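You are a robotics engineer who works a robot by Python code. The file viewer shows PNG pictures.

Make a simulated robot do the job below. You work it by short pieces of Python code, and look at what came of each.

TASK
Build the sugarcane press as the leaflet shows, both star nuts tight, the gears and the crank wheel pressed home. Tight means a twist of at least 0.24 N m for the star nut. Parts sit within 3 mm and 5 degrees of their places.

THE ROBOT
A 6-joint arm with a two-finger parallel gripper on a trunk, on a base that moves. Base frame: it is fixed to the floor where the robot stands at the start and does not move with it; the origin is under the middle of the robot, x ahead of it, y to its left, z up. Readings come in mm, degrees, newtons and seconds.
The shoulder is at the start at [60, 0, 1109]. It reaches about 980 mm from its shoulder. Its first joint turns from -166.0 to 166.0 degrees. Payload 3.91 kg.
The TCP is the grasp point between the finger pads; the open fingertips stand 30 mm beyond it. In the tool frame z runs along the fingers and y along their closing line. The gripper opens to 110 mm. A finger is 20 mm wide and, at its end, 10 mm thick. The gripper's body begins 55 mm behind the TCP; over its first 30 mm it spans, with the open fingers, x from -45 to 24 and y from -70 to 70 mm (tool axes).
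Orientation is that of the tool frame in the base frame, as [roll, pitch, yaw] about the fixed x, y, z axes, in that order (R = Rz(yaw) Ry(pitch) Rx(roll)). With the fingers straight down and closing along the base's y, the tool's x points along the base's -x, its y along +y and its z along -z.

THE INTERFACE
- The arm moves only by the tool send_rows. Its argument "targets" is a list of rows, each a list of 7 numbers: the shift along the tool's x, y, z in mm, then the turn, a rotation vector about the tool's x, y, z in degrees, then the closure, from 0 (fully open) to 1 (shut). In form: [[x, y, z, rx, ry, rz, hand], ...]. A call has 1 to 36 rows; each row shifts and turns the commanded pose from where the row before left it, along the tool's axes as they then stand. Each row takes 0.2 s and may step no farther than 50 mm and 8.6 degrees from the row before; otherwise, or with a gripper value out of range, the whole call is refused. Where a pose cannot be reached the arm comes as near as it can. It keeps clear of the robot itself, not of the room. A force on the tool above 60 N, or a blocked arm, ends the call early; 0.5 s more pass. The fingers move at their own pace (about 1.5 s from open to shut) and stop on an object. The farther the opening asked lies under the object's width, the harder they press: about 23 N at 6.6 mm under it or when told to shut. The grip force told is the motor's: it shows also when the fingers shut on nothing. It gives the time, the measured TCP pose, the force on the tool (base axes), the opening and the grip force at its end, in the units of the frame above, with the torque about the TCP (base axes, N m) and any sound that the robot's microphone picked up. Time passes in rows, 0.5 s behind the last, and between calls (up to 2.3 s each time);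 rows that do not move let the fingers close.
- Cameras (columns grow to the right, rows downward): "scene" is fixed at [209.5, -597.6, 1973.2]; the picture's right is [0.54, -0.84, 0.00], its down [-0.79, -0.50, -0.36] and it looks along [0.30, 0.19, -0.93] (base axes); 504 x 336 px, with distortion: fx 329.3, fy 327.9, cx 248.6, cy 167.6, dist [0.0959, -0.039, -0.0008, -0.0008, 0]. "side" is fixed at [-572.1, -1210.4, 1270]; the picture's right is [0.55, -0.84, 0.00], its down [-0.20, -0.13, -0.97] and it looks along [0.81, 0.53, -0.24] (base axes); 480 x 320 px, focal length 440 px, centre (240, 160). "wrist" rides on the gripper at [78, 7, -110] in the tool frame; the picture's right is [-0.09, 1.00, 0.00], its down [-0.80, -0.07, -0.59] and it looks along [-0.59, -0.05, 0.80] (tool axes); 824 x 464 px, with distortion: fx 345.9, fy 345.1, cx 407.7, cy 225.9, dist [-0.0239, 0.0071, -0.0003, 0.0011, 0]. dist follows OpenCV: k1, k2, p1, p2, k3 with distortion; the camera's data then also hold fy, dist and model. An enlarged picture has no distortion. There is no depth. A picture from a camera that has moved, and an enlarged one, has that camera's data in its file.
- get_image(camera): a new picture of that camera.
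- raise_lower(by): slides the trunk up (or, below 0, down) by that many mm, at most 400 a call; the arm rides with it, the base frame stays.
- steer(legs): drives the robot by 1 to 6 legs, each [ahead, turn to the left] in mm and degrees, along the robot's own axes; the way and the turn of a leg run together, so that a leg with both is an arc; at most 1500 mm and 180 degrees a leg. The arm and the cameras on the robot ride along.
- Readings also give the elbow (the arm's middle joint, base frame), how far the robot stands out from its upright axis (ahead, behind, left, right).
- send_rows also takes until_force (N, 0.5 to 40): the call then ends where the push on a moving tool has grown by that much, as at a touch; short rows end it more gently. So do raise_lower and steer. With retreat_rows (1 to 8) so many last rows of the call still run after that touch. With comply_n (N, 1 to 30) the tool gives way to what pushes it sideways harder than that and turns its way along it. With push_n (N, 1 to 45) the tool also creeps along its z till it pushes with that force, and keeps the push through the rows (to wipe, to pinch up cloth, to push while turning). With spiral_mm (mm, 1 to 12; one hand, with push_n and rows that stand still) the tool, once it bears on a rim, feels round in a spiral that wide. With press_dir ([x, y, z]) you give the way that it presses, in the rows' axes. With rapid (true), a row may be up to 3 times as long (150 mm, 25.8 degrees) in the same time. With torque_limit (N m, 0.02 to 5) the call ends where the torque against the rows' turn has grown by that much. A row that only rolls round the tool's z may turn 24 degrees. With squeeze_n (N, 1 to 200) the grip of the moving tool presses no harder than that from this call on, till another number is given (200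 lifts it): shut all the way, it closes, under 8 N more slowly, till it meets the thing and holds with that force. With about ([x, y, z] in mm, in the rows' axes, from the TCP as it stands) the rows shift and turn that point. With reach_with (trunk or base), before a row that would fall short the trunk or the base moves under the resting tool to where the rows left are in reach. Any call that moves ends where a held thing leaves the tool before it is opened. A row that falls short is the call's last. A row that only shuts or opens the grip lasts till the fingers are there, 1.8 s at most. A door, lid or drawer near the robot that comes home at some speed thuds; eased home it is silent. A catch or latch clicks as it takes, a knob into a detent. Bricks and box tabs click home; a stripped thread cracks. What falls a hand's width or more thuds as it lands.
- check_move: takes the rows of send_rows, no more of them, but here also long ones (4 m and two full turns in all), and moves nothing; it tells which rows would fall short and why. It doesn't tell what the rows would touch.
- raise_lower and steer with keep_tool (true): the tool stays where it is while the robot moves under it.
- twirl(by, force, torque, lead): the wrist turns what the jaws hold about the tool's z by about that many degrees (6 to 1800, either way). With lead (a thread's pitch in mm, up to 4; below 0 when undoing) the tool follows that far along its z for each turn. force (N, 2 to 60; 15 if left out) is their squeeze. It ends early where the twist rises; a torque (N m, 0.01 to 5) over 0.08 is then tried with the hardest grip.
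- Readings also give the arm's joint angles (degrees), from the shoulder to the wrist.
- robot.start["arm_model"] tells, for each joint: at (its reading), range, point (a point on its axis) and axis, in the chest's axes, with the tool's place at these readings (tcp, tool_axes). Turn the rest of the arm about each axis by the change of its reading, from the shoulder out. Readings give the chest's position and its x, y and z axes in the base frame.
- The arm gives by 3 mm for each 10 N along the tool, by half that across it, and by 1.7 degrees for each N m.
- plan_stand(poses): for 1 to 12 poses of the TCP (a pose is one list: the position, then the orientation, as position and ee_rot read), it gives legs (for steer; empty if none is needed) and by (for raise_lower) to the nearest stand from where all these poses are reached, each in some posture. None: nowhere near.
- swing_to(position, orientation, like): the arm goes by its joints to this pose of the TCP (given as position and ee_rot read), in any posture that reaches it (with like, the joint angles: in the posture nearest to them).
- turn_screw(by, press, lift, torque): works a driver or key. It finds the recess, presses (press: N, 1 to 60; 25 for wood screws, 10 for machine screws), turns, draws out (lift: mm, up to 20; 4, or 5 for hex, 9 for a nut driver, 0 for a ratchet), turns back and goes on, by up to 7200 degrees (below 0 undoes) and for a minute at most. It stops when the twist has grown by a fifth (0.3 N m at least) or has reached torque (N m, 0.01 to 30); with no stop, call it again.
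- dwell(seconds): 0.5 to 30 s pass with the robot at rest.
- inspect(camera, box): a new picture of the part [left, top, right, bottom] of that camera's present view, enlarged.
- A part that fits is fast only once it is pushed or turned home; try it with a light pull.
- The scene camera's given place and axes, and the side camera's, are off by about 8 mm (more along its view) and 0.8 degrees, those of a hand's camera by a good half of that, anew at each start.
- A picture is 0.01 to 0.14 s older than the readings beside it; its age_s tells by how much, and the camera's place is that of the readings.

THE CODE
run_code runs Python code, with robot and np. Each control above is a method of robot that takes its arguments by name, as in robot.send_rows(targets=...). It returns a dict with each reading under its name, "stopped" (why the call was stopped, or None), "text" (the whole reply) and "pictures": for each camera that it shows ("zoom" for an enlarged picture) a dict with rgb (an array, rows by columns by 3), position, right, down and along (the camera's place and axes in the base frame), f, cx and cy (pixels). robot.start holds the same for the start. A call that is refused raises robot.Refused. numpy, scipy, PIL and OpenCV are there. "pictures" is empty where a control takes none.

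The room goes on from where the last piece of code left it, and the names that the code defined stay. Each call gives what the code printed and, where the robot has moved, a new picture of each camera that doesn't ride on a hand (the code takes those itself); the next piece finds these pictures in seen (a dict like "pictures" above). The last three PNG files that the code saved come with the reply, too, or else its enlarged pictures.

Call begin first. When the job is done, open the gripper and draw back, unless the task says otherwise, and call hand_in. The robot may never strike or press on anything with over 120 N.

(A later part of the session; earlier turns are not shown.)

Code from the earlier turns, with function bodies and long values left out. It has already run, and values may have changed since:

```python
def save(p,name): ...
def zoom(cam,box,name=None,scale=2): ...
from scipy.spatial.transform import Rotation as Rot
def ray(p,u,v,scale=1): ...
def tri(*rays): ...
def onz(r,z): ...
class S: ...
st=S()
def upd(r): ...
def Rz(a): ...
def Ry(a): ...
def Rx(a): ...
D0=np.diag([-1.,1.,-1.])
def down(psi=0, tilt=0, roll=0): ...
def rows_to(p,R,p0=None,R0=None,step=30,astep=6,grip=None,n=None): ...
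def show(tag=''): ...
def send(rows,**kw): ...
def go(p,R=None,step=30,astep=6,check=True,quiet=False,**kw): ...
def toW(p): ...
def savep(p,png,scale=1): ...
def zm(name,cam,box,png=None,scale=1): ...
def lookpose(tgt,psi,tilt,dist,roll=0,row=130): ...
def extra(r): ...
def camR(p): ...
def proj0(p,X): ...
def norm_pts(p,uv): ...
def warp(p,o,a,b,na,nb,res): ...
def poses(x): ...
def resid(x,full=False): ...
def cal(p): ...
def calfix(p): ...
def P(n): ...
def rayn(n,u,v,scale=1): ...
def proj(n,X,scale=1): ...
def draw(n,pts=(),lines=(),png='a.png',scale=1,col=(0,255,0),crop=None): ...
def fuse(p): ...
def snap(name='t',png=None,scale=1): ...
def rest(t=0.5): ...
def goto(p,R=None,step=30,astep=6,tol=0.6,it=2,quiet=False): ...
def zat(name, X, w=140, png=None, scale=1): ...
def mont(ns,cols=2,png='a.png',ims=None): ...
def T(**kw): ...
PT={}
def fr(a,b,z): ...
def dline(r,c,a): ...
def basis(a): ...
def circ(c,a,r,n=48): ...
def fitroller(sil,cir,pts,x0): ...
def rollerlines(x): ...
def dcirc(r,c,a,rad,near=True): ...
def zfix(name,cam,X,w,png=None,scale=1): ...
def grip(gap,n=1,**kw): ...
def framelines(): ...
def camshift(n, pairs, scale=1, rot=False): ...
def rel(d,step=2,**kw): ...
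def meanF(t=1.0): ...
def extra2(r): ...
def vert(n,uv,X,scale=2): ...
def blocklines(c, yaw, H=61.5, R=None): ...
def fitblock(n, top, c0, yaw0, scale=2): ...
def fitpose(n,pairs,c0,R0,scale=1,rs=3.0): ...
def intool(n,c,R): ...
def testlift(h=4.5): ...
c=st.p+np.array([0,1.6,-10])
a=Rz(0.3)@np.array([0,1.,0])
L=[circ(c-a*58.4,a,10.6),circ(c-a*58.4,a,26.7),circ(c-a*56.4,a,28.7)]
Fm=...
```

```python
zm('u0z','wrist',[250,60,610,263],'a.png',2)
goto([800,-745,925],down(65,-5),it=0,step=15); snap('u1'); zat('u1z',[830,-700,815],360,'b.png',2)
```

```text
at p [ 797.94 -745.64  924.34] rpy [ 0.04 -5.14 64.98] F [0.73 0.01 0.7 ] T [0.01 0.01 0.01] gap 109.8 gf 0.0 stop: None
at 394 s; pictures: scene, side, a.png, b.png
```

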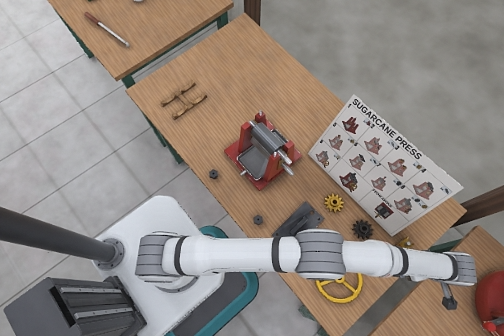

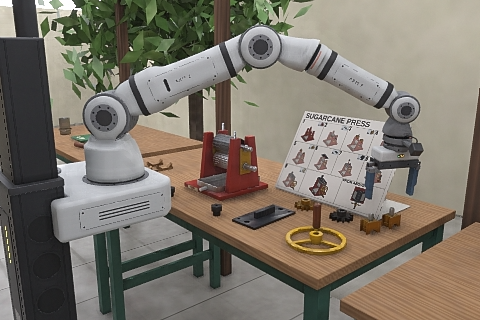

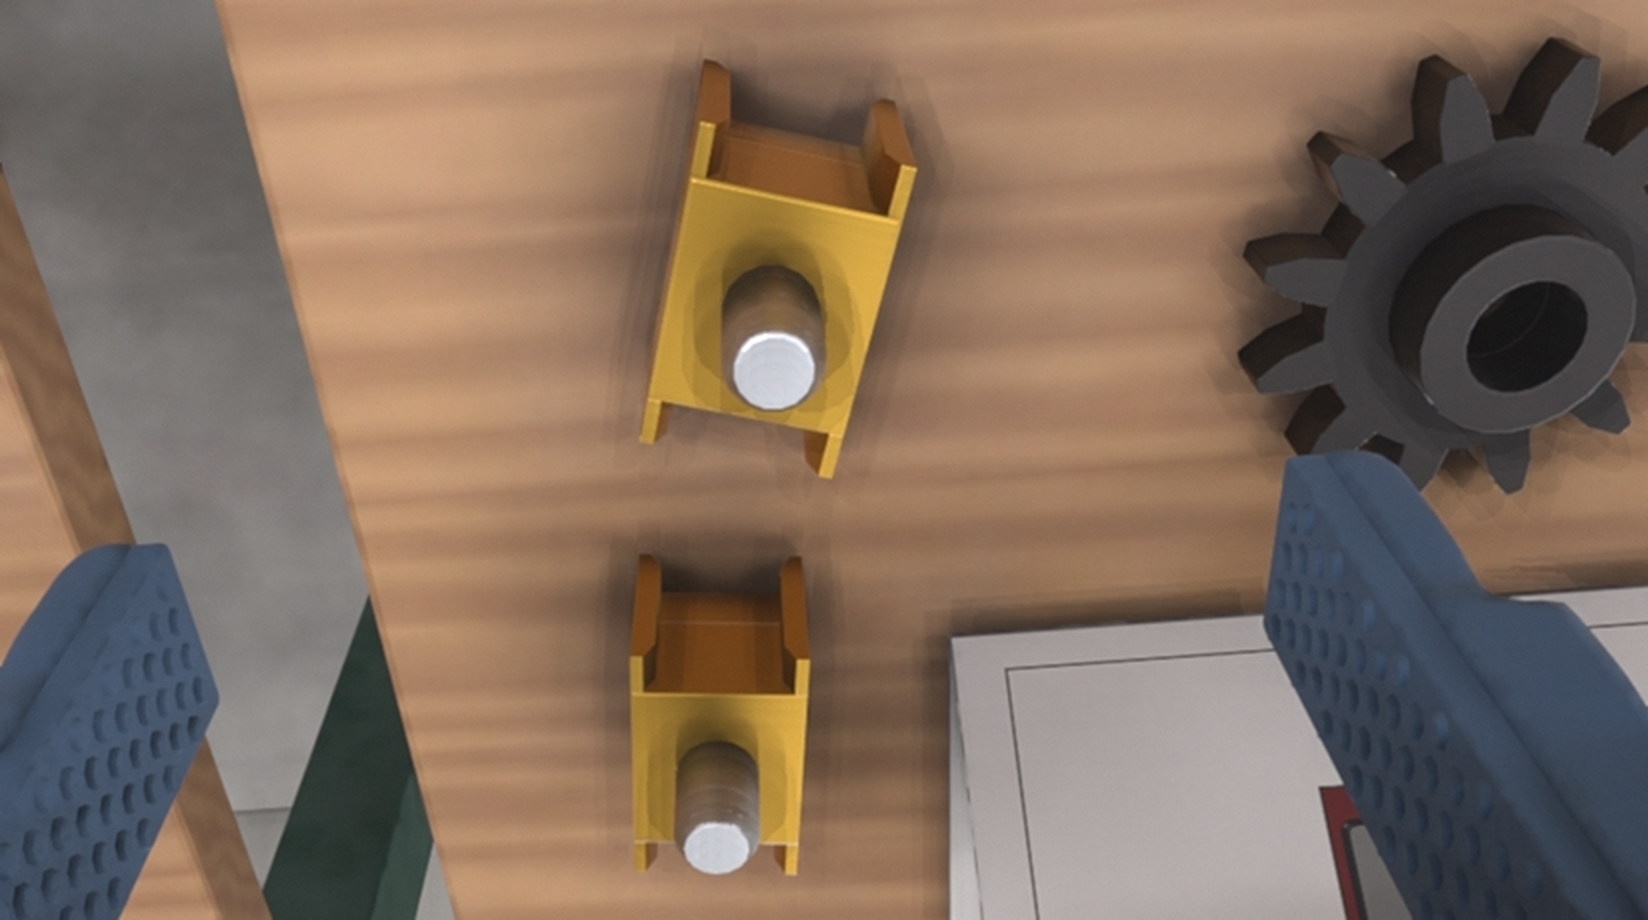

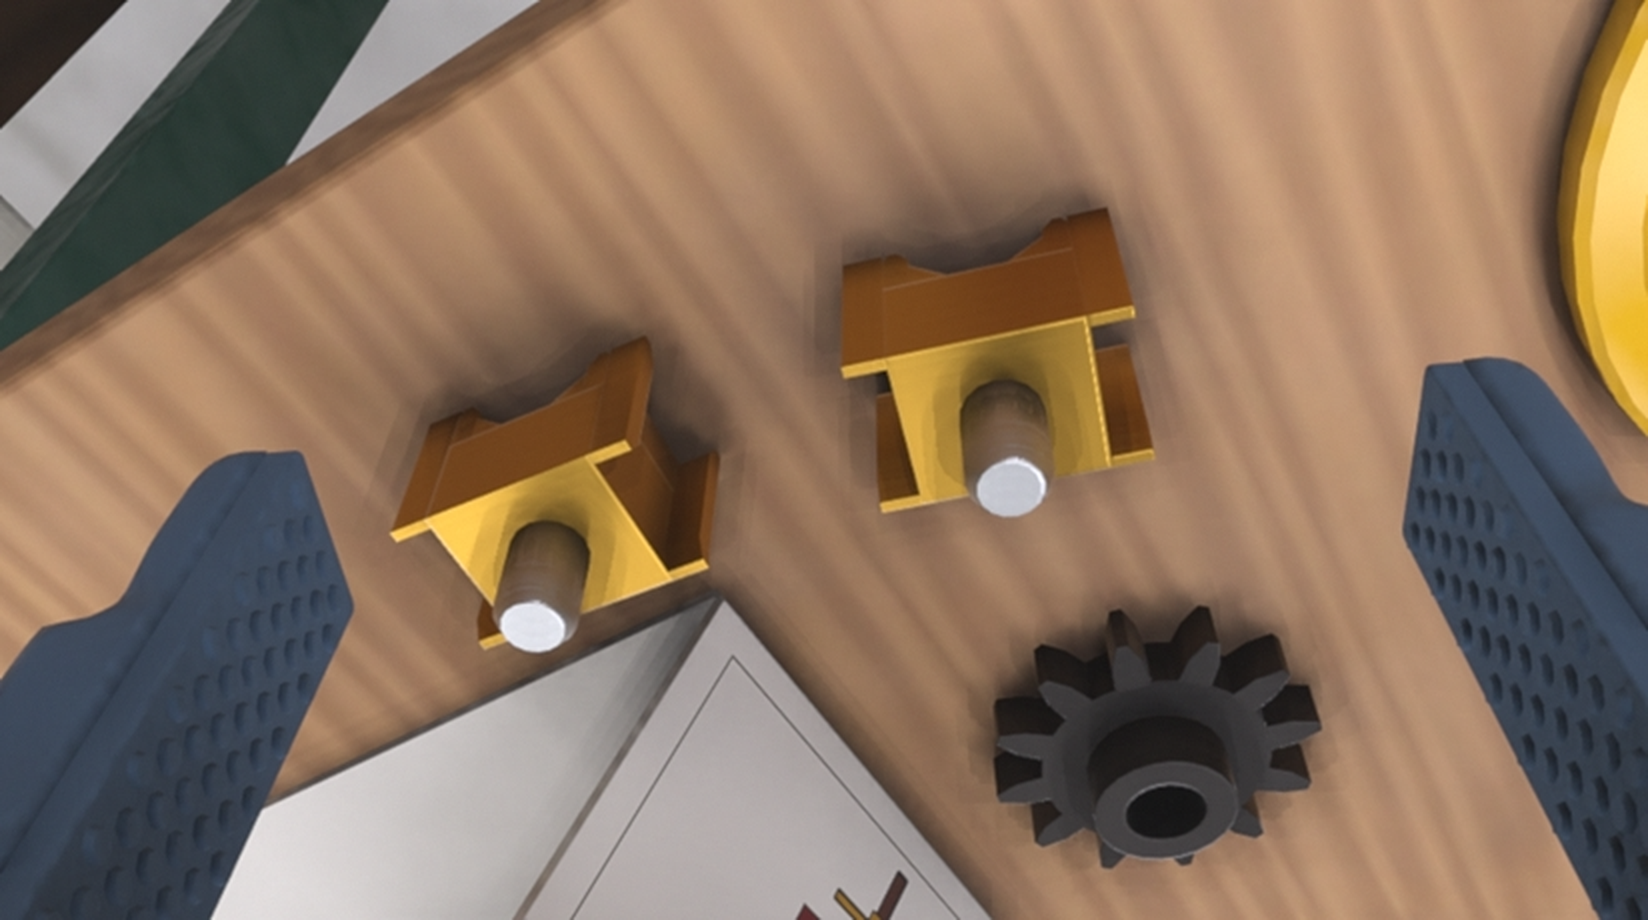

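```python
obs={'C nr':((700,122),(1133,306)),'C nl':((917,168),(1155,458)),'C fl':((833,478),(881,512)),'C fr':((640,441),(841,369)),'C pin':((774,372),(1011,487)),'C b':((703,60),(1107,208)),
'D nr':((630,657),(627,440)),'D nl':((809,659),(709,568)),'D fl':((797,875),(485,649)),'D fr':((636,870),(391,532)),'D pin':((716,848),(532,626)),'leaf':((951,637),(723,599)),'kgear':((1527,336),(1166,811))}
for k,o in obs.items():
    X,e=T(u0z=o[0],u1z=o[1]); PT[k]=X; print(k,X,e)
for b in 'CD':
    Q={k:PT[b+' '+k] for k in ('nr','nl','fl','fr')}; c=np.mean(list(Q.values()),0)
    du=(Q['fl']+Q['fr']-Q['nl']-Q['nr'])/2; dv=(Q['nl']+Q['fl']-Q['nr']-Q['fr'])/2
    print(b,c,np.linalg.norm(du),np.degrees(np.arctan2(du[1],du[0])),np.linalg.norm(dv),np.degrees(np.arctan2(-dv[0],dv[1])))
z=PT['kgear'][2]
for uv in [(1419,350),(1636,310),(1466,345),(1587,322)]: print(np.linalg.norm(onz(rayn('u0z',*uv,2),z)-PT['kgear']))
for uv in [(722,330),(825,330)]: print(dline(rayn('u0z',*uv,2),PT['C pin'],np.array([0,0,1.])))
```

```text
C nr [ 775.94 -700.63  813.12] [0.98, 0.98]
C nl [ 784.13 -672.64  812.77] [1.09, 1.09]
C fl [ 828.67 -685.62  812.51] [0.94, 0.94]
C fr [ 819.99 -713.63  813.35] [0.85, 0.85]
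C pin [ 802.14 -693.2   833.34] [1.12, 1.12]
C b [ 775.88 -700.77  780.07] [0.97, 0.97]
D nr [ 857.07 -719.7   813.65] [1.08, 1.08]
D nl [ 860.11 -690.9   813.6 ] [0.86, 0.86]
D fl [ 906.25 -695.51  813.38] [0.98, 0.98]
D fr [ 903.46 -724.28  812.65] [0.89, 0.89]
D pin [ 881.9  -707.72  833.43] [0.89, 0.89]
leaf [ 876.59 -664.81  784.73] [0.83, 0.83]
kgear [ 817.83 -583.75  805.4 ] [0.98, 0.98]
C [ 802.18 -693.13  812.94] 46.16515797207817 -16.34637863584757 29.250315841292576 -16.76667755593963
D [ 881.72 -707.6   813.32] 46.49812723896848 -5.672267984608335 28.93804425175921 -5.785575237498641
14.958243320144968
15.303684891256456
8.305250204289205
8.635524999625655
6.448273926676349
7.348677366867627
at 394 s; pictures: none, as the robot has not moved
```

```python
C=np.array([802.15,-693.15,813.1]); Cy=-16.5
D=np.array([881.8,-707.65,813.1]); Dy=-5.7
def toplines(c,yaw,R=None):
    R=Rz(yaw) if R is None else R
    return blocklines(c,yaw,33,R)+[circ(c+R@[0,0,20.3],R[:,2],5.2),circ(c,R[:,2],7)]
go([800,-700,915],down(Cy),step=15); grip(32)
goto([C[0],C[1],878],down(Cy),step=10,it=1)
zat('t',C,280); draw('t',lines=toplines(C,Cy),scale=2);
```

```text
go p [ 799.45 -700.89  916.6 ] rpy [ -0.3   0.1 -16.5] F [0.24 0.91 0.2 ] T [0. 0. 0.] gap 109.8 gf 0.0 stop: None
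   >> mean force: [-0.14, 0.15, -0.01]
grip p [ 801.05 -698.94  915.2 ] rpy [ -0.1   0.3 -16.5] F [ 0.06 -0.19  0.5 ] T [-0.02 -0.02  0.  ] gap 31.7 gf 0.0 stop: None
at p [ 801.72 -694.06  879.05] rpy [  0.1   -0.42 -16.54] F [ 0.47 -0.17 -0.8 ] T [0.01 0.   0.04] gap 31.7 gf 0.0 stop: None
at 401 s; pictures: scene, side, a.png
```

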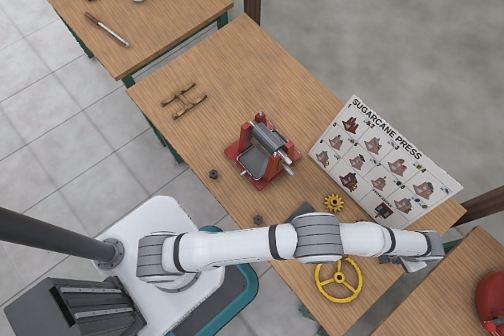

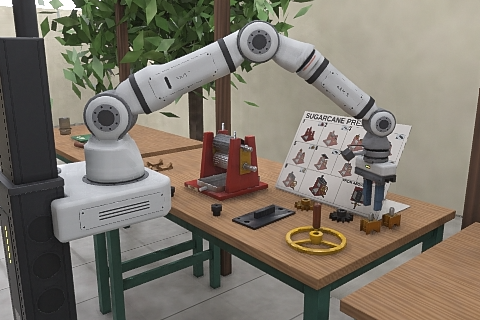

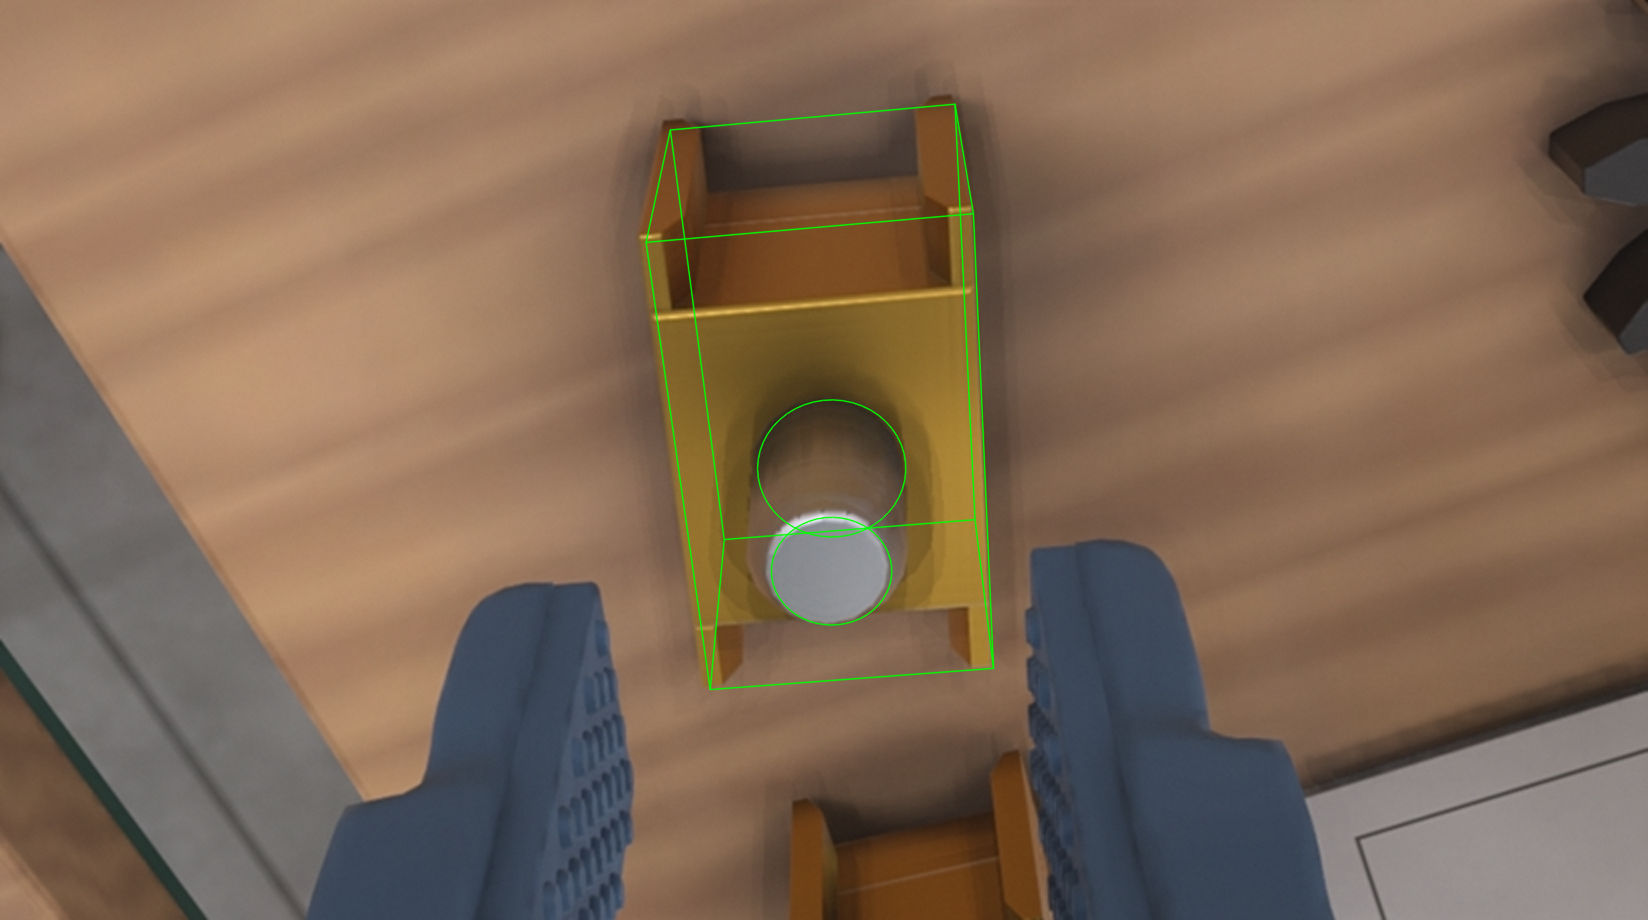

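```python
r=go([C[0]-0.5,C[1]-0.8,844.7],down(Cy),step=6,until_force=4); rest(); show()
assert not r['stopped']
grip(0); meanF(); zm('bC0','wrist',[270,70,550,260])
testlift(); zm('bC1','wrist',[270,70,550,260],'b.png',2); mont(['bC0','bC1'])
```

```text
go p [ 802.58 -693.34  844.  ] rpy [ -0.1   0.3 -16.5] F [-0.07  0.92  0.8 ] T [-0.02  0.03  0.06] gap 31.7 gf 0.1 stop: None
 p [ 801.83 -692.96  844.34] rpy [ -0.05   0.29 -16.52] F [-0.12  0.07 -0.7 ] T [-0.04 -0.    0.  ] gap 31.7 gf 0.1 stop: None
   >> mean force: [-0.08, 0.01, -0.04]
grip p [ 802.74 -693.51  844.1 ] rpy [ -0.1   0.3 -16.5] F [ 0.74  0.65 -0.1 ] T [ 0.03  0.04 -0.01] gap 13.2 gf 22.8 stop: None
  p [ 802.08 -693.07  844.11] Fmean [ 0.23 -0.48  0.04] T [-0.   -0.03  0.01] gap 13.2
rel p [ 801.88 -692.41  848.7 ] rpy [ -0.1   0.3 -16.5] F [ 0.32  0.31 -1.9 ] T [ 0.02 -0.03 -0.03] gap 13.2 gf 23.3 stop: None
  p [ 802.68 -692.4   848.19] Fmean [ 0.14 -0.05 -2.51] T [0.   0.03 0.  ] gap 13.2
  p [ 802.11 -693.29  849.14] Fmean [-0.13 -0.15 -2.43] T [0.04 0.03 0.01] gap 13.2
tile 824 460
at 410 s; pictures: scene, side, b.png, a.png
```

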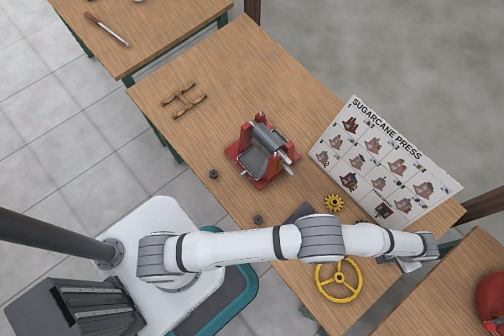

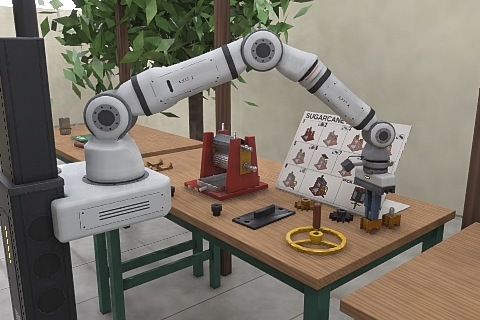

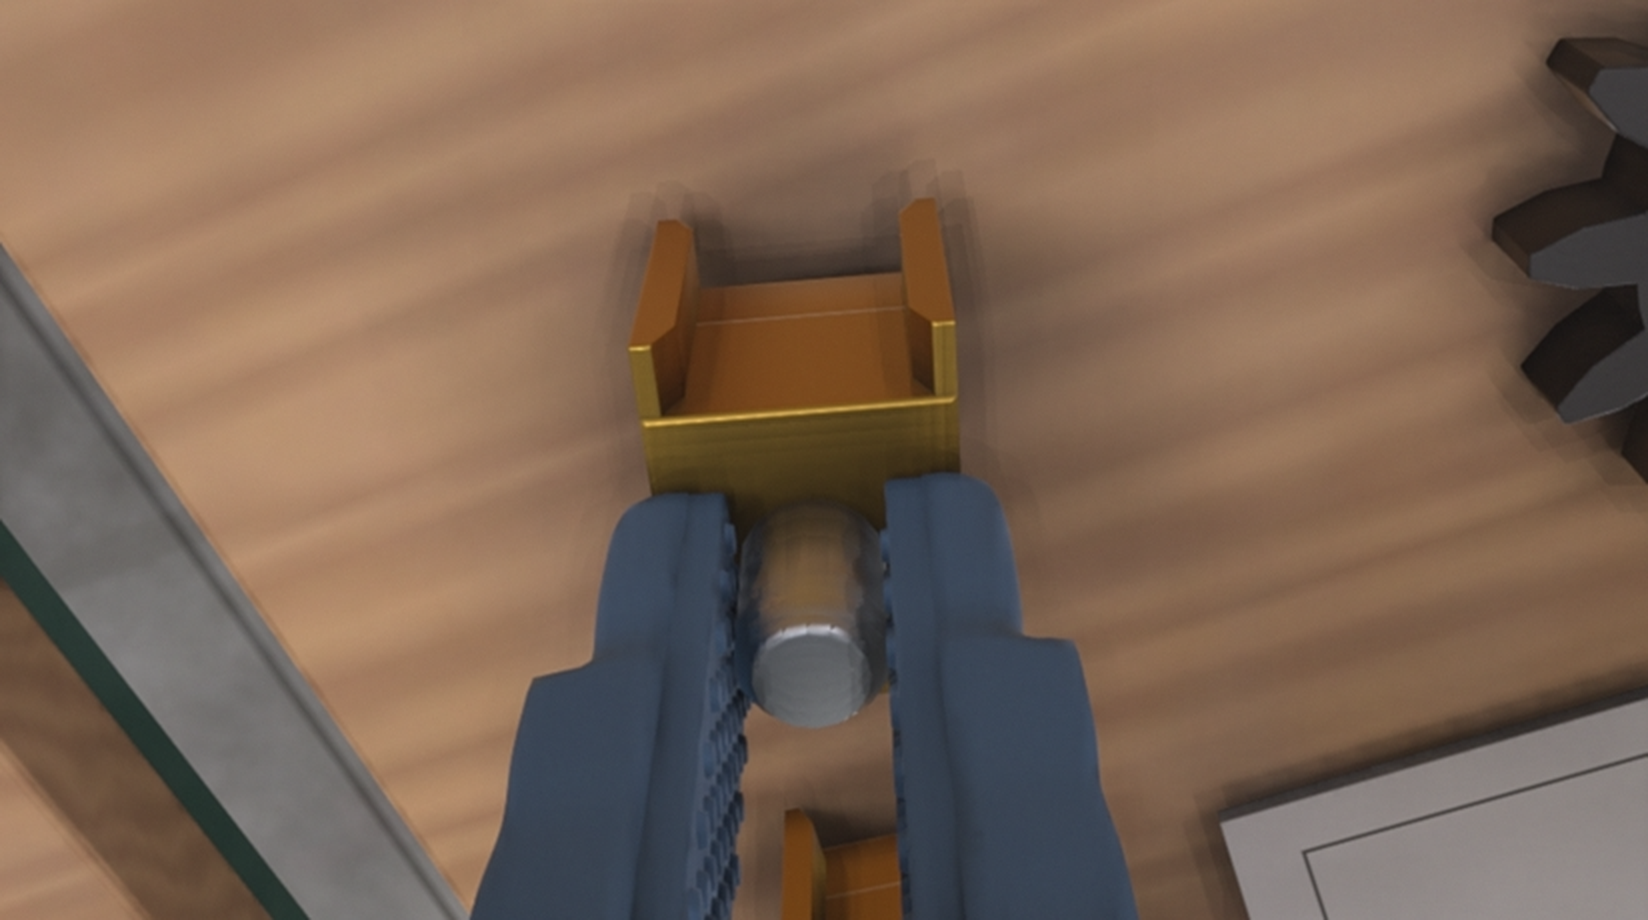

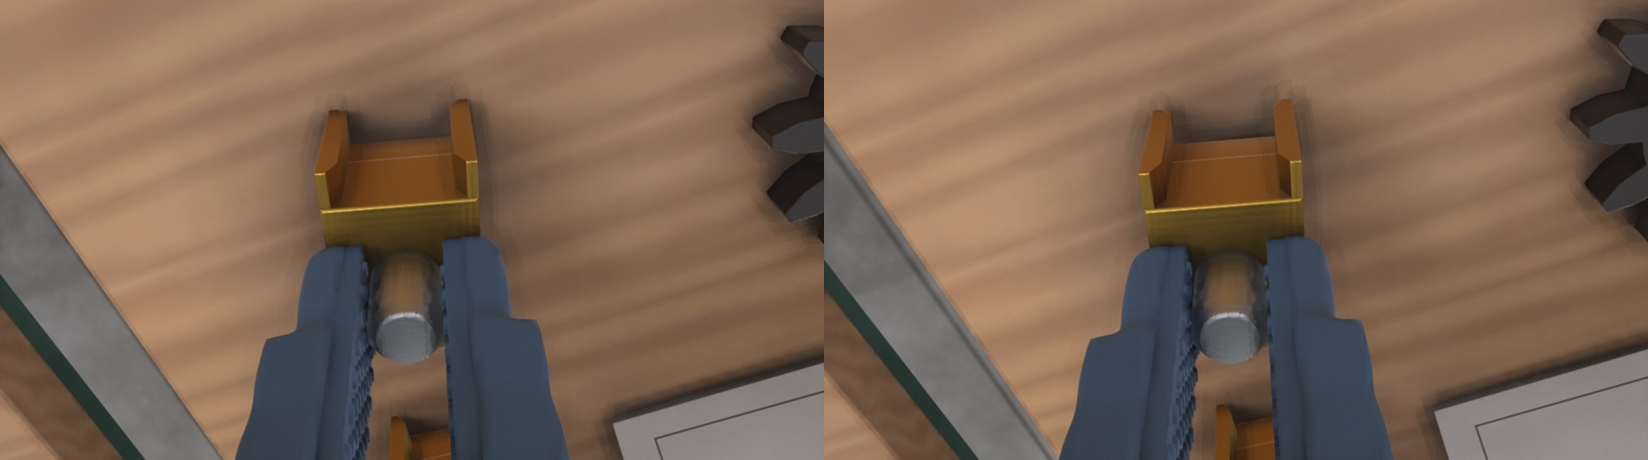

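```python
c,R=fitpose('bC1',[((-23,-14.4,0),(629,346)),((-23,14.4,0),(955,320)),((-23,-14.4,-33),(659,220)),((-23,14.4,-33),(934,198)),((0,0,20.3),(811,680))],st.p+[0,0,-31],Rz(Cy),2,rs=0.7)
ci,Ri=intool('bC1',c,R); print(ci,Rot.from_matrix(D0@Ri).as_euler('xyz',degrees=True))
rel([0,0,30],step=4); meanF()
assert st.last['finger_gap']>12
go([770,-660,1000],down(Cy),step=12); 
go([738,-400,1095],down(0.3),step=18); meanF()
assert st.last['finger_gap']>12
Rt=down(0.3); tgt=fr(0,74,1055)-(Rt@ci)*[1,1,0]
goto(tgt+[0,0,40],Rt,step=18,it=0); goto(tgt,Rt,step=8,it=1); meanF(); print('block at',st.p+st.R@ci,'target',fr(0,74,0))
zm('t','wrist',[270,30,550,220]); draw('t',lines=framelines()[:4]+toplines(st.p+st.R@ci,0,R=st.R@Ri),scale=2);
```

```text
res [-0.35  0.01 -0.04  0.22 -0.22  0.26  0.44 -0.12  0.19 -0.34]
[ 1.22  0.47 28.87] [-0.01 -0.18 -0.21]
rel p [ 802.48 -693.69  879.7 ] rpy [ -0.1   0.3 -16.5] F [-0.25  0.13 -1.1 ] T [-0.   -0.03  0.02] gap 13.2 gf 22.9 stop: None
  p [ 801.84 -693.63  878.76] Fmean [ 0.35  0.   -2.34] T [-0.    0.01  0.01] gap 13.2
go p [ 770.93 -658.89 1000.1 ] rpy [  0.1  -0.2 -16.4] F [ 0.35  0.21 -2.1 ] T [-0.02  0.   -0.01] gap 13.2 gf 22.8 stop: None
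go p [ 737.12 -399.86 1095.4 ] rpy [-0.1 -0.1  0.2] F [ 0.37 -0.2  -1.8 ] T [ 0.    0.02 -0.02] gap 13.2 gf 23.1 stop: None
  p [ 736.61 -400.18 1094.33] Fmean [-0.07  0.03 -2.13] T [ 0.03 -0.01  0.02] gap 13.2
at p [ 737.98  -78.53 1094.02] rpy [0.09 0.24 0.2 ] F [-0.2   0.67 -2.4 ] T [0.02 0.01 0.  ] gap 13.2 gf 22.6 stop: None
at p [ 737.44  -76.96 1055.52] rpy [-0.21  0.    0.77] F [-0.62  0.33 -2.3 ] T [-0.   -0.02 -0.01] gap 13.2 gf 23.0 stop: None
  p [ 737.46  -76.98 1055.52] Fmean [ 0.15  0.2  -2.27] T [-0.02 -0.04  0.  ] gap 13.2
block at [ 736.24  -76.62 1026.65] target [737.16 -76.7    0.  ]
at 429 s; pictures: scene, side, a.png
```

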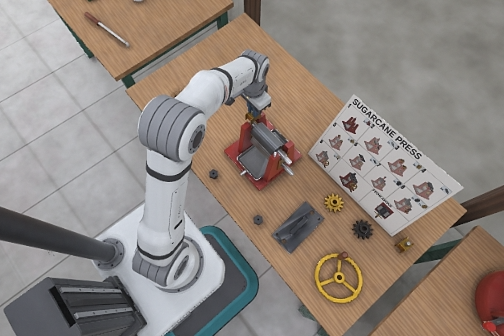

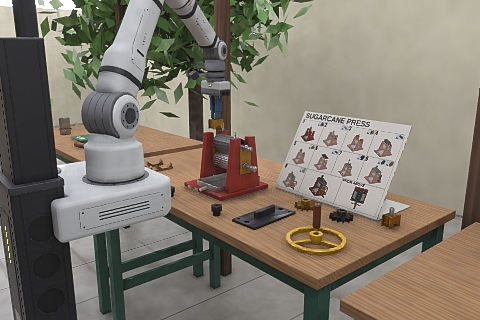

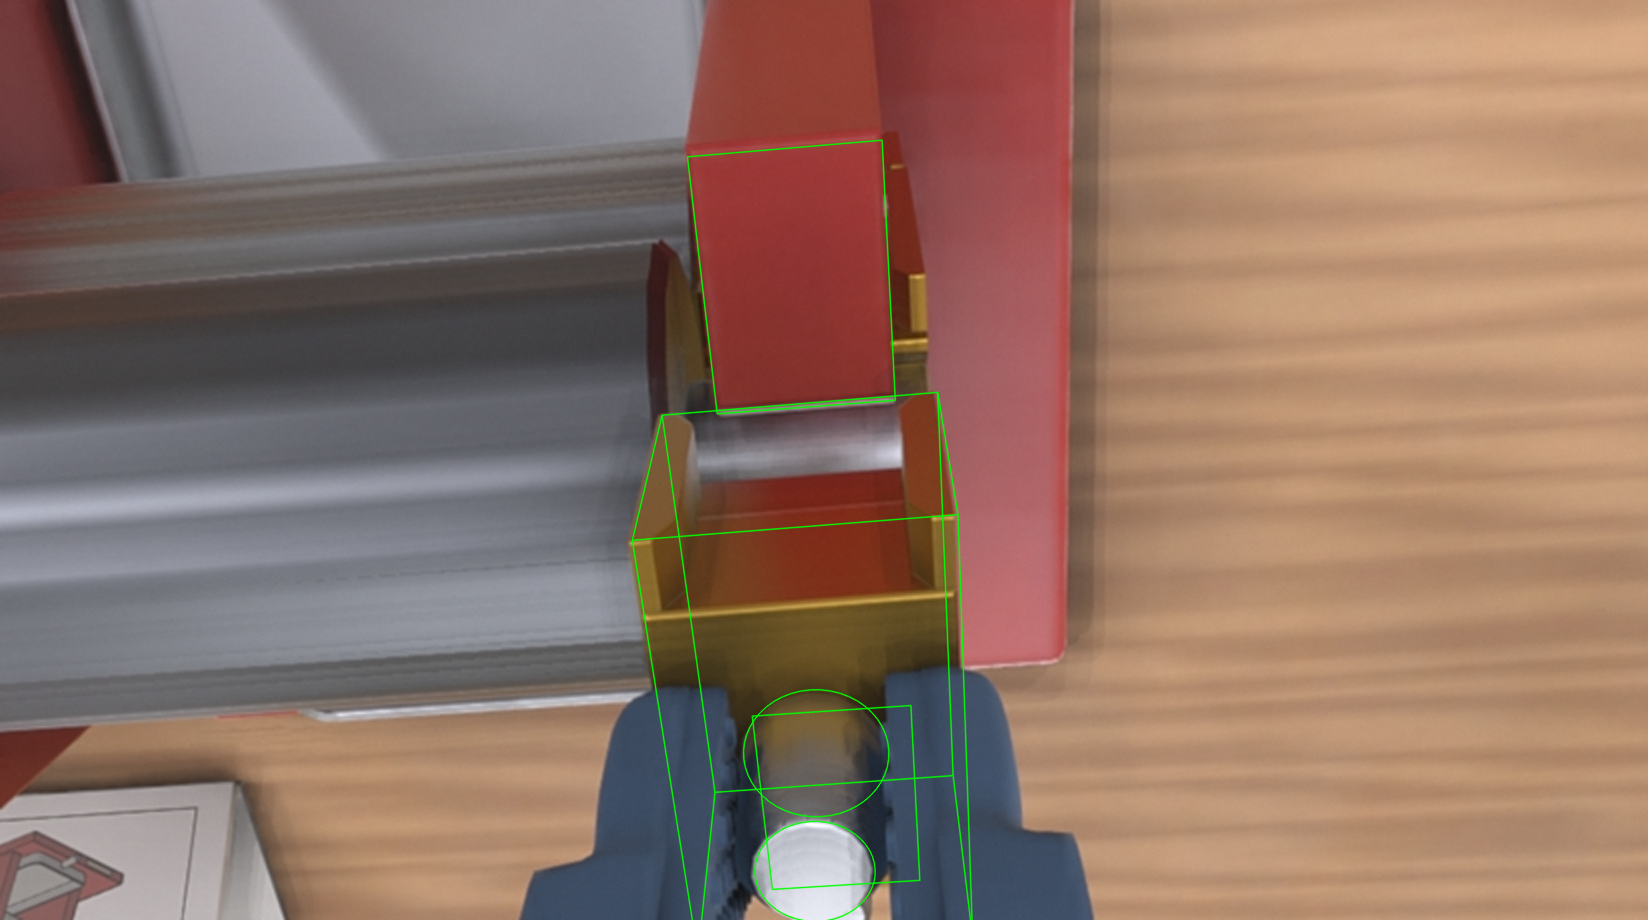

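```python
go(st.p+[0.2,0,-4],down(0.5),step=2); meanF()
r=rel([0,0,-18],step=2,until_force=4); meanF()
if not r['stopped']:
    r=rel([0,0,1004-st.p[2]],step=2,until_force=4); meanF()
zm('t','wrist',[270,30,550,260],'a.png',1); zfix('t2','side',fr(0,40,970),80,'b.png',2)
```

```text
go p [ 738.84  -77.15 1051.3 ] rpy [ 0.2 -0.4  0.2] F [ 0.52  0.37 -2.3 ] T [0.02 0.01 0.01] gap 13.2 gf 23.4 stop: None
  p [ 738.59  -77.22 1051.22] Fmean [-0.27  0.01 -2.29] T [0.03 0.01 0.02] gap 13.2
rel p [ 738.69  -76.99 1033.7 ] rpy [ 0.1 -0.4  0.2] F [ 0.09 -0.29 -2.1 ] T [-0.02  0.03  0.02] gap 13.2 gf 23.3 stop: None
  p [ 738.76  -76.11 1032.2 ] Fmean [-0.55  0.09 -2.26] T [ 0.02  0.04 -0.01] gap 13.2
   >> stopped in row 14: the force on the tool changed by as much as was asked; the commanded pose now lies on the row's line, as far along as the tool got
rel p [ 739.46  -76.44 1009.9 ] rpy [ 0.  -0.1  0.2] F [-0.52 -0.68 -2.6 ] T [-0.    0.01  0.02] gap 13.2 gf 22.6 stop: stopped in row 14: the force on the tool changed by as much as was asked; the commanded pose now lies on the row's line, as far along as the tool got
  p [ 738.58  -76.22 1009.87] Fmean [-0.64 -0.21 -1.96] T [0.01 0.03 0.01] gap 13.2
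at 439 s; pictures: scene, side, a.png, b.png
```

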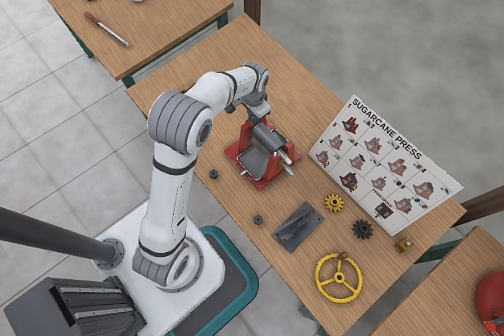

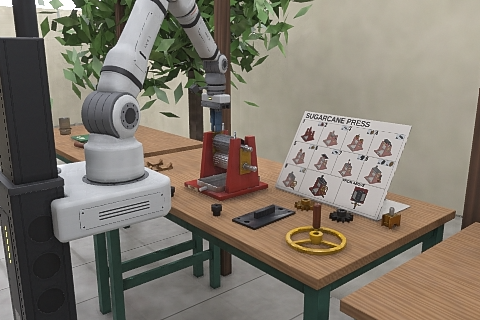

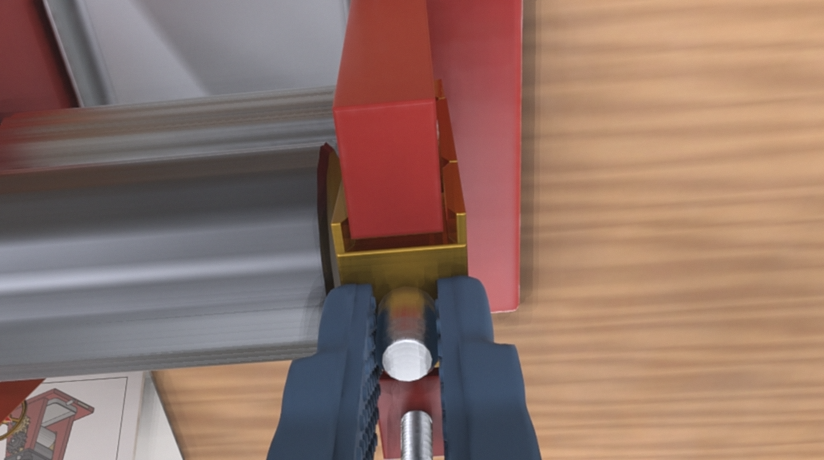

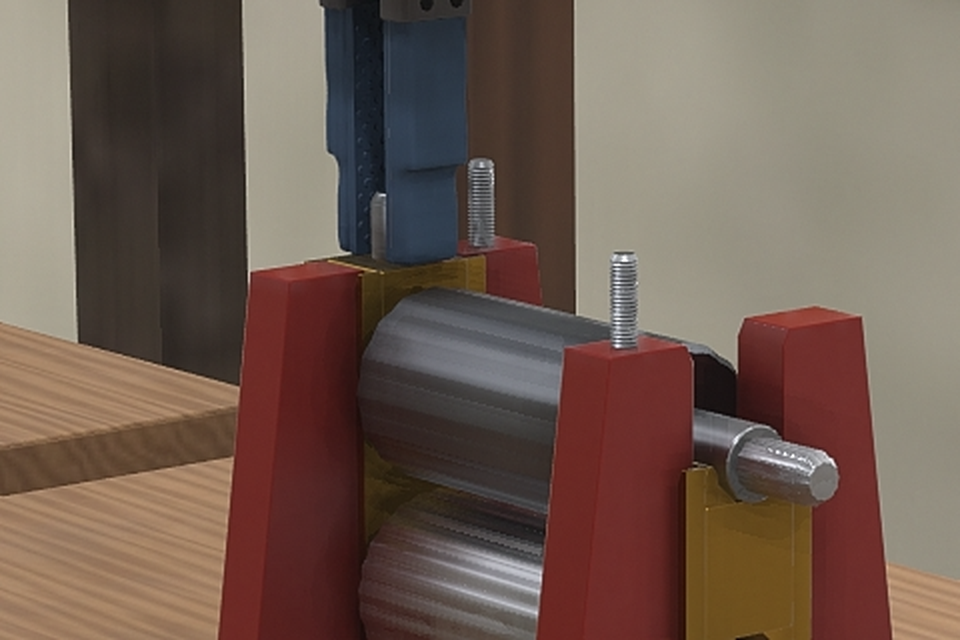

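```python
rel([0,0,-0.8]); meanF(); grip(32); meanF()
rel([0,0,40],step=8,until_force=6); rest(); go(fr(0,74,1090),down(0.3),step=15)
go([738,-400,1090],down(0)); go([830,-690,960],down(Dy),step=25); rest()
goto([D[0],D[1],905],down(Dy),step=10,it=0)
r=go([D[0],D[1],878],down(Dy),step=6,until_force=4); rest(); show(); print(st.last['joint angles'])
zat('t',D,280); draw('t',lines=toplines(D,Dy),scale=2); zfix('t2','side',D+[0,0,80],110,'b.png',2)
```

```text
rel p [ 739.49  -76.54 1009.9 ] rpy [ 0.1 -0.1  0.2] F [-0.93 -0.39 -1.8 ] T [-0.02  0.01 -0.01] gap 13.2 gf 22.1 stop: None
  p [ 738.58  -76.22 1009.87] Fmean [-0.48 -0.04 -2.31] T [-0.01  0.06 -0.01] gap 13.2
   >> mean force: [0.18, 0.15, -0.44]
grip p [ 738.33  -77.21 1009.5 ] rpy [ 0.1 -0.1  0.2] F [ 0.01  0.32 -0.7 ] T [ 0.02  0.02 -0.01] gap 32.4 gf 0.1 stop: None
  p [ 737.68  -76.4  1009.31] Fmean [-0.06 -0.06  0.14] T [ 0.03 -0.02 -0.04] gap 32.4
rel p [ 739.93  -76.61 1050.4 ] rpy [ 0.1 -0.2  0.2] F [ 0.43 -0.39  0.4 ] T [-0.01  0.01 -0.01] gap 32.4 gf 0.0 stop: None
go p [ 737.26  -76.07 1089.3 ] rpy [ 0.1 -0.2  0.2] F [ 0.24  0.6  -0.3 ] T [-0.03  0.    0.02] gap 32.4 gf 0.0 stop: None
go p [ 739.54 -399.22 1090.6 ] rpy [0.1 0.3 0.3] F [-0.16 -0.15 -0.8 ] T [0.   0.02 0.01] gap 32.4 gf 0.0 stop: None
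go p [ 828.68 -690.8   959.3 ] rpy [-0.1 -0.3 -5.8] F [ 0.47 -0.17 -0.1 ] T [ 0.02 -0.01 -0.01] gap 32.4 gf 0.0 stop: None
at p [ 881.41 -708.38  904.59] rpy [-0.41  0.14 -5.83] F [ 0.23  0.28 -0.1 ] T [0.02 0.01 0.01] gap 32.4 gf 0.1 stop: None
go p [ 882.18 -705.71  879.3 ] rpy [ 0.1  0.2 -5.8] F [ 0.77  0.23 -0.2 ] T [ 0.01 -0.02 -0.02] gap 32.4 gf 0.0 stop: None
 p [ 882.75 -705.26  877.32] rpy [ 0.13  0.23 -5.76] F [-0.27 -0.5   0.5 ] T [ 0.02 -0.02  0.  ] gap 32.4 gf 0.0 stop: None
[33.5, 73.3, 0.0, 38.8, -0.1, 68.1, -28.1]
at 456 s; pictures: scene, side, a.png, b.png
```

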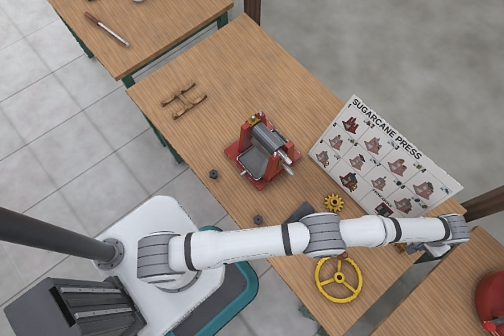

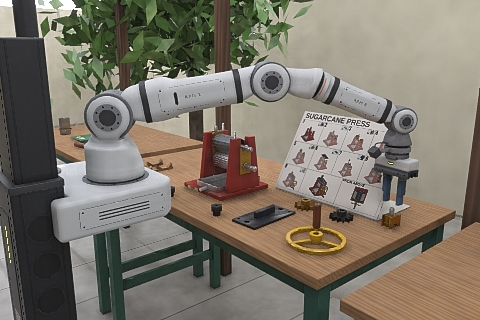

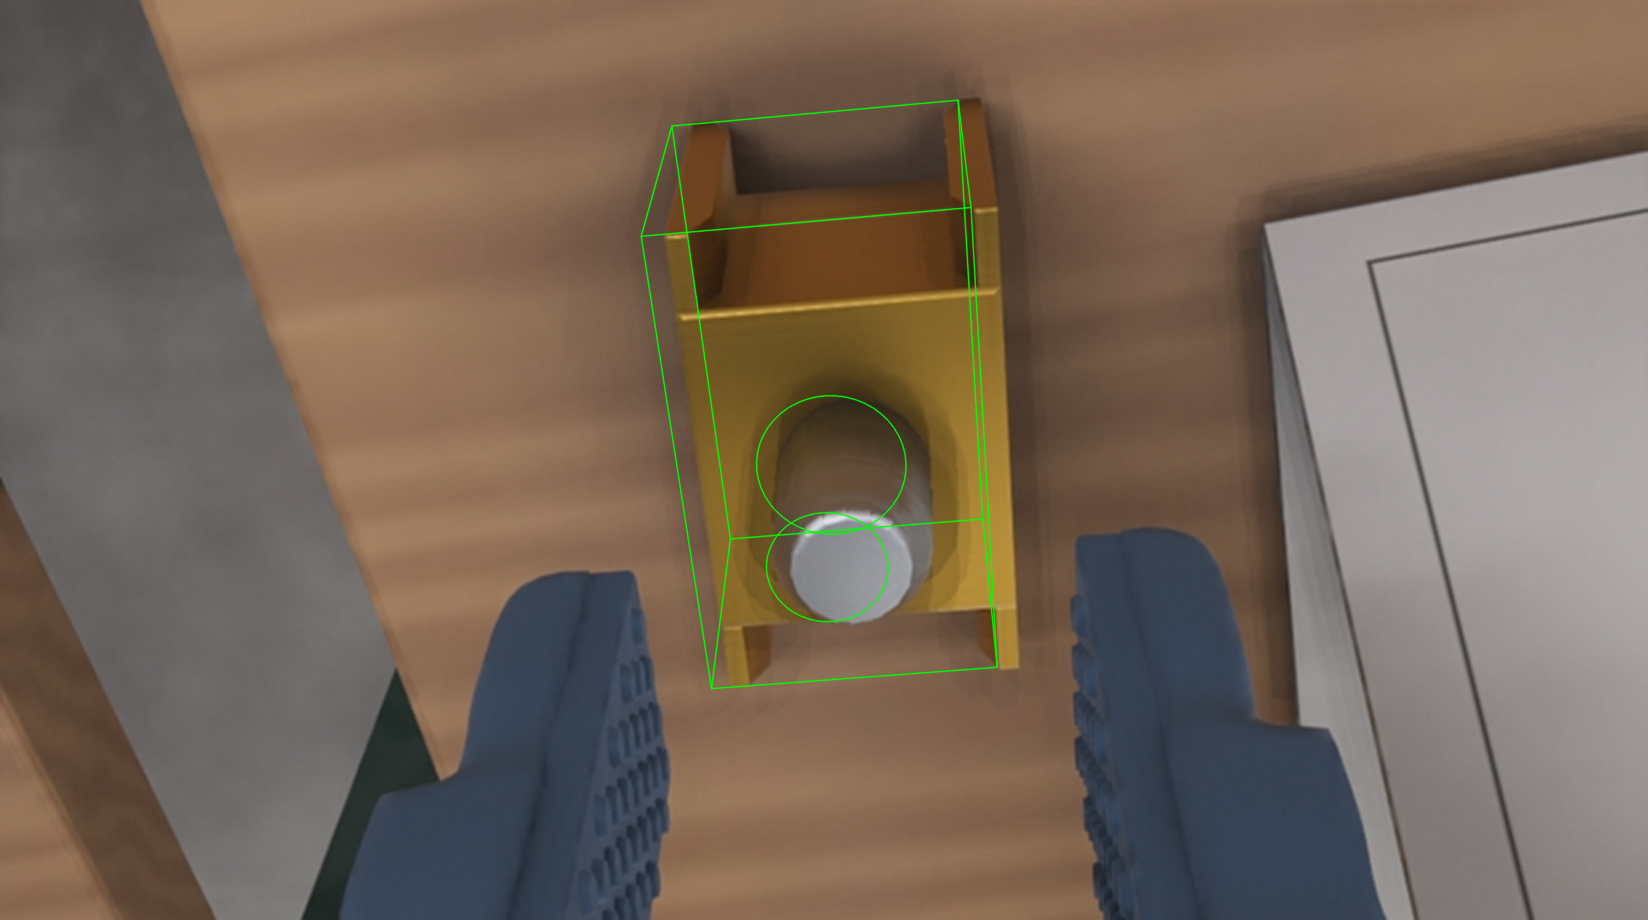

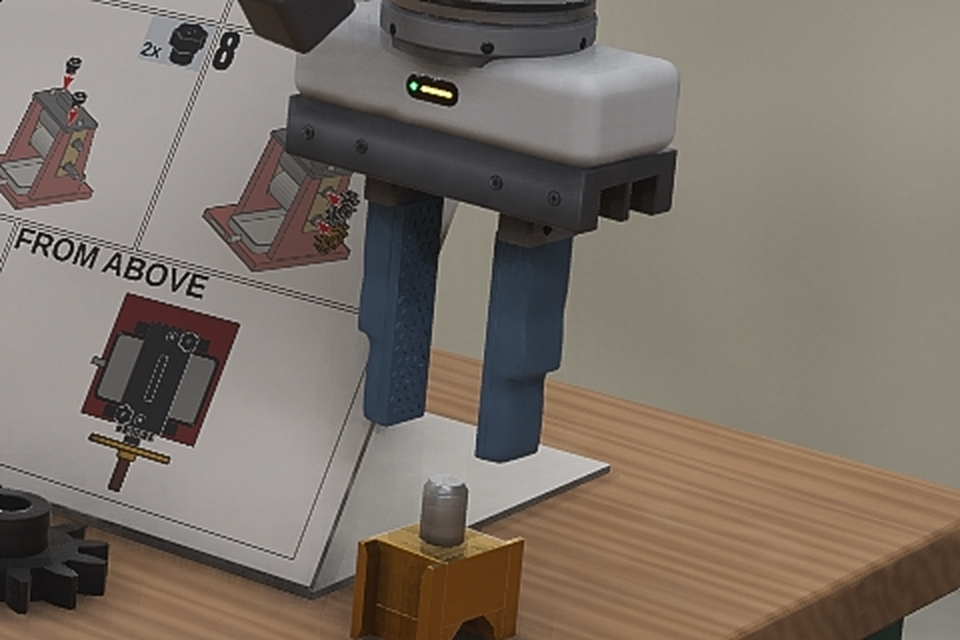

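```python
r=go([882.0,-706.1,844.3],down(Dy),step=5,until_force=4); rest(); show()
assert not r['stopped']
grip(0); meanF(); zm('bD0','wrist',[270,70,550,260])
testlift(); zm('bD1','wrist',[270,70,550,260],'b.png',2); mont(['bD0','bD1'])
```

```text
go p [ 881.57 -707.15  846.6 ] rpy [ 0.1  0.2 -5.8] F [-0.61  0.96 -0.2 ] T [ 0.03 -0.02  0.  ] gap 32.4 gf 0.0 stop: None
 p [ 881.86 -707.33  844.53] rpy [ 0.06  0.19 -5.8 ] F [-0.67 -0.2   0.4 ] T [-0.01 -0.01 -0.02] gap 32.4 gf 0.0 stop: None
   >> mean force: [-0.2, 0.07, 0.17]
grip p [ 881.19 -705.91  846.4 ] rpy [ 0.5  0.  -5.8] F [-0.04 -0.22 -0.3 ] T [-0.01 -0.01  0.01] gap 13.6 gf 23.1 stop: None
  p [ 881.86 -707.55  845.47] Fmean [-0.37  0.44  0.02] T [-0.01 -0.01 -0.02] gap 13.5
rel p [ 882.72 -706.8   850.  ] rpy [ 0.6  0.1 -5.8] F [-0.64 -0.3  -1.2 ] T [-0.03  0.   -0.04] gap 13.5 gf 22.5 stop: None
  p [ 882.22 -708.13  849.92] Fmean [ 0.12 -0.23 -2.49] T [-0.   -0.02  0.  ] gap 13.5
  p [ 880.99 -708.06  848.74] Fmean [ 0.06 -0.05 -2.39] T [-0.02 -0.02 -0.01] gap 13.5
tile 824 460
at 466 s; pictures: scene, side, b.png, a.png
```

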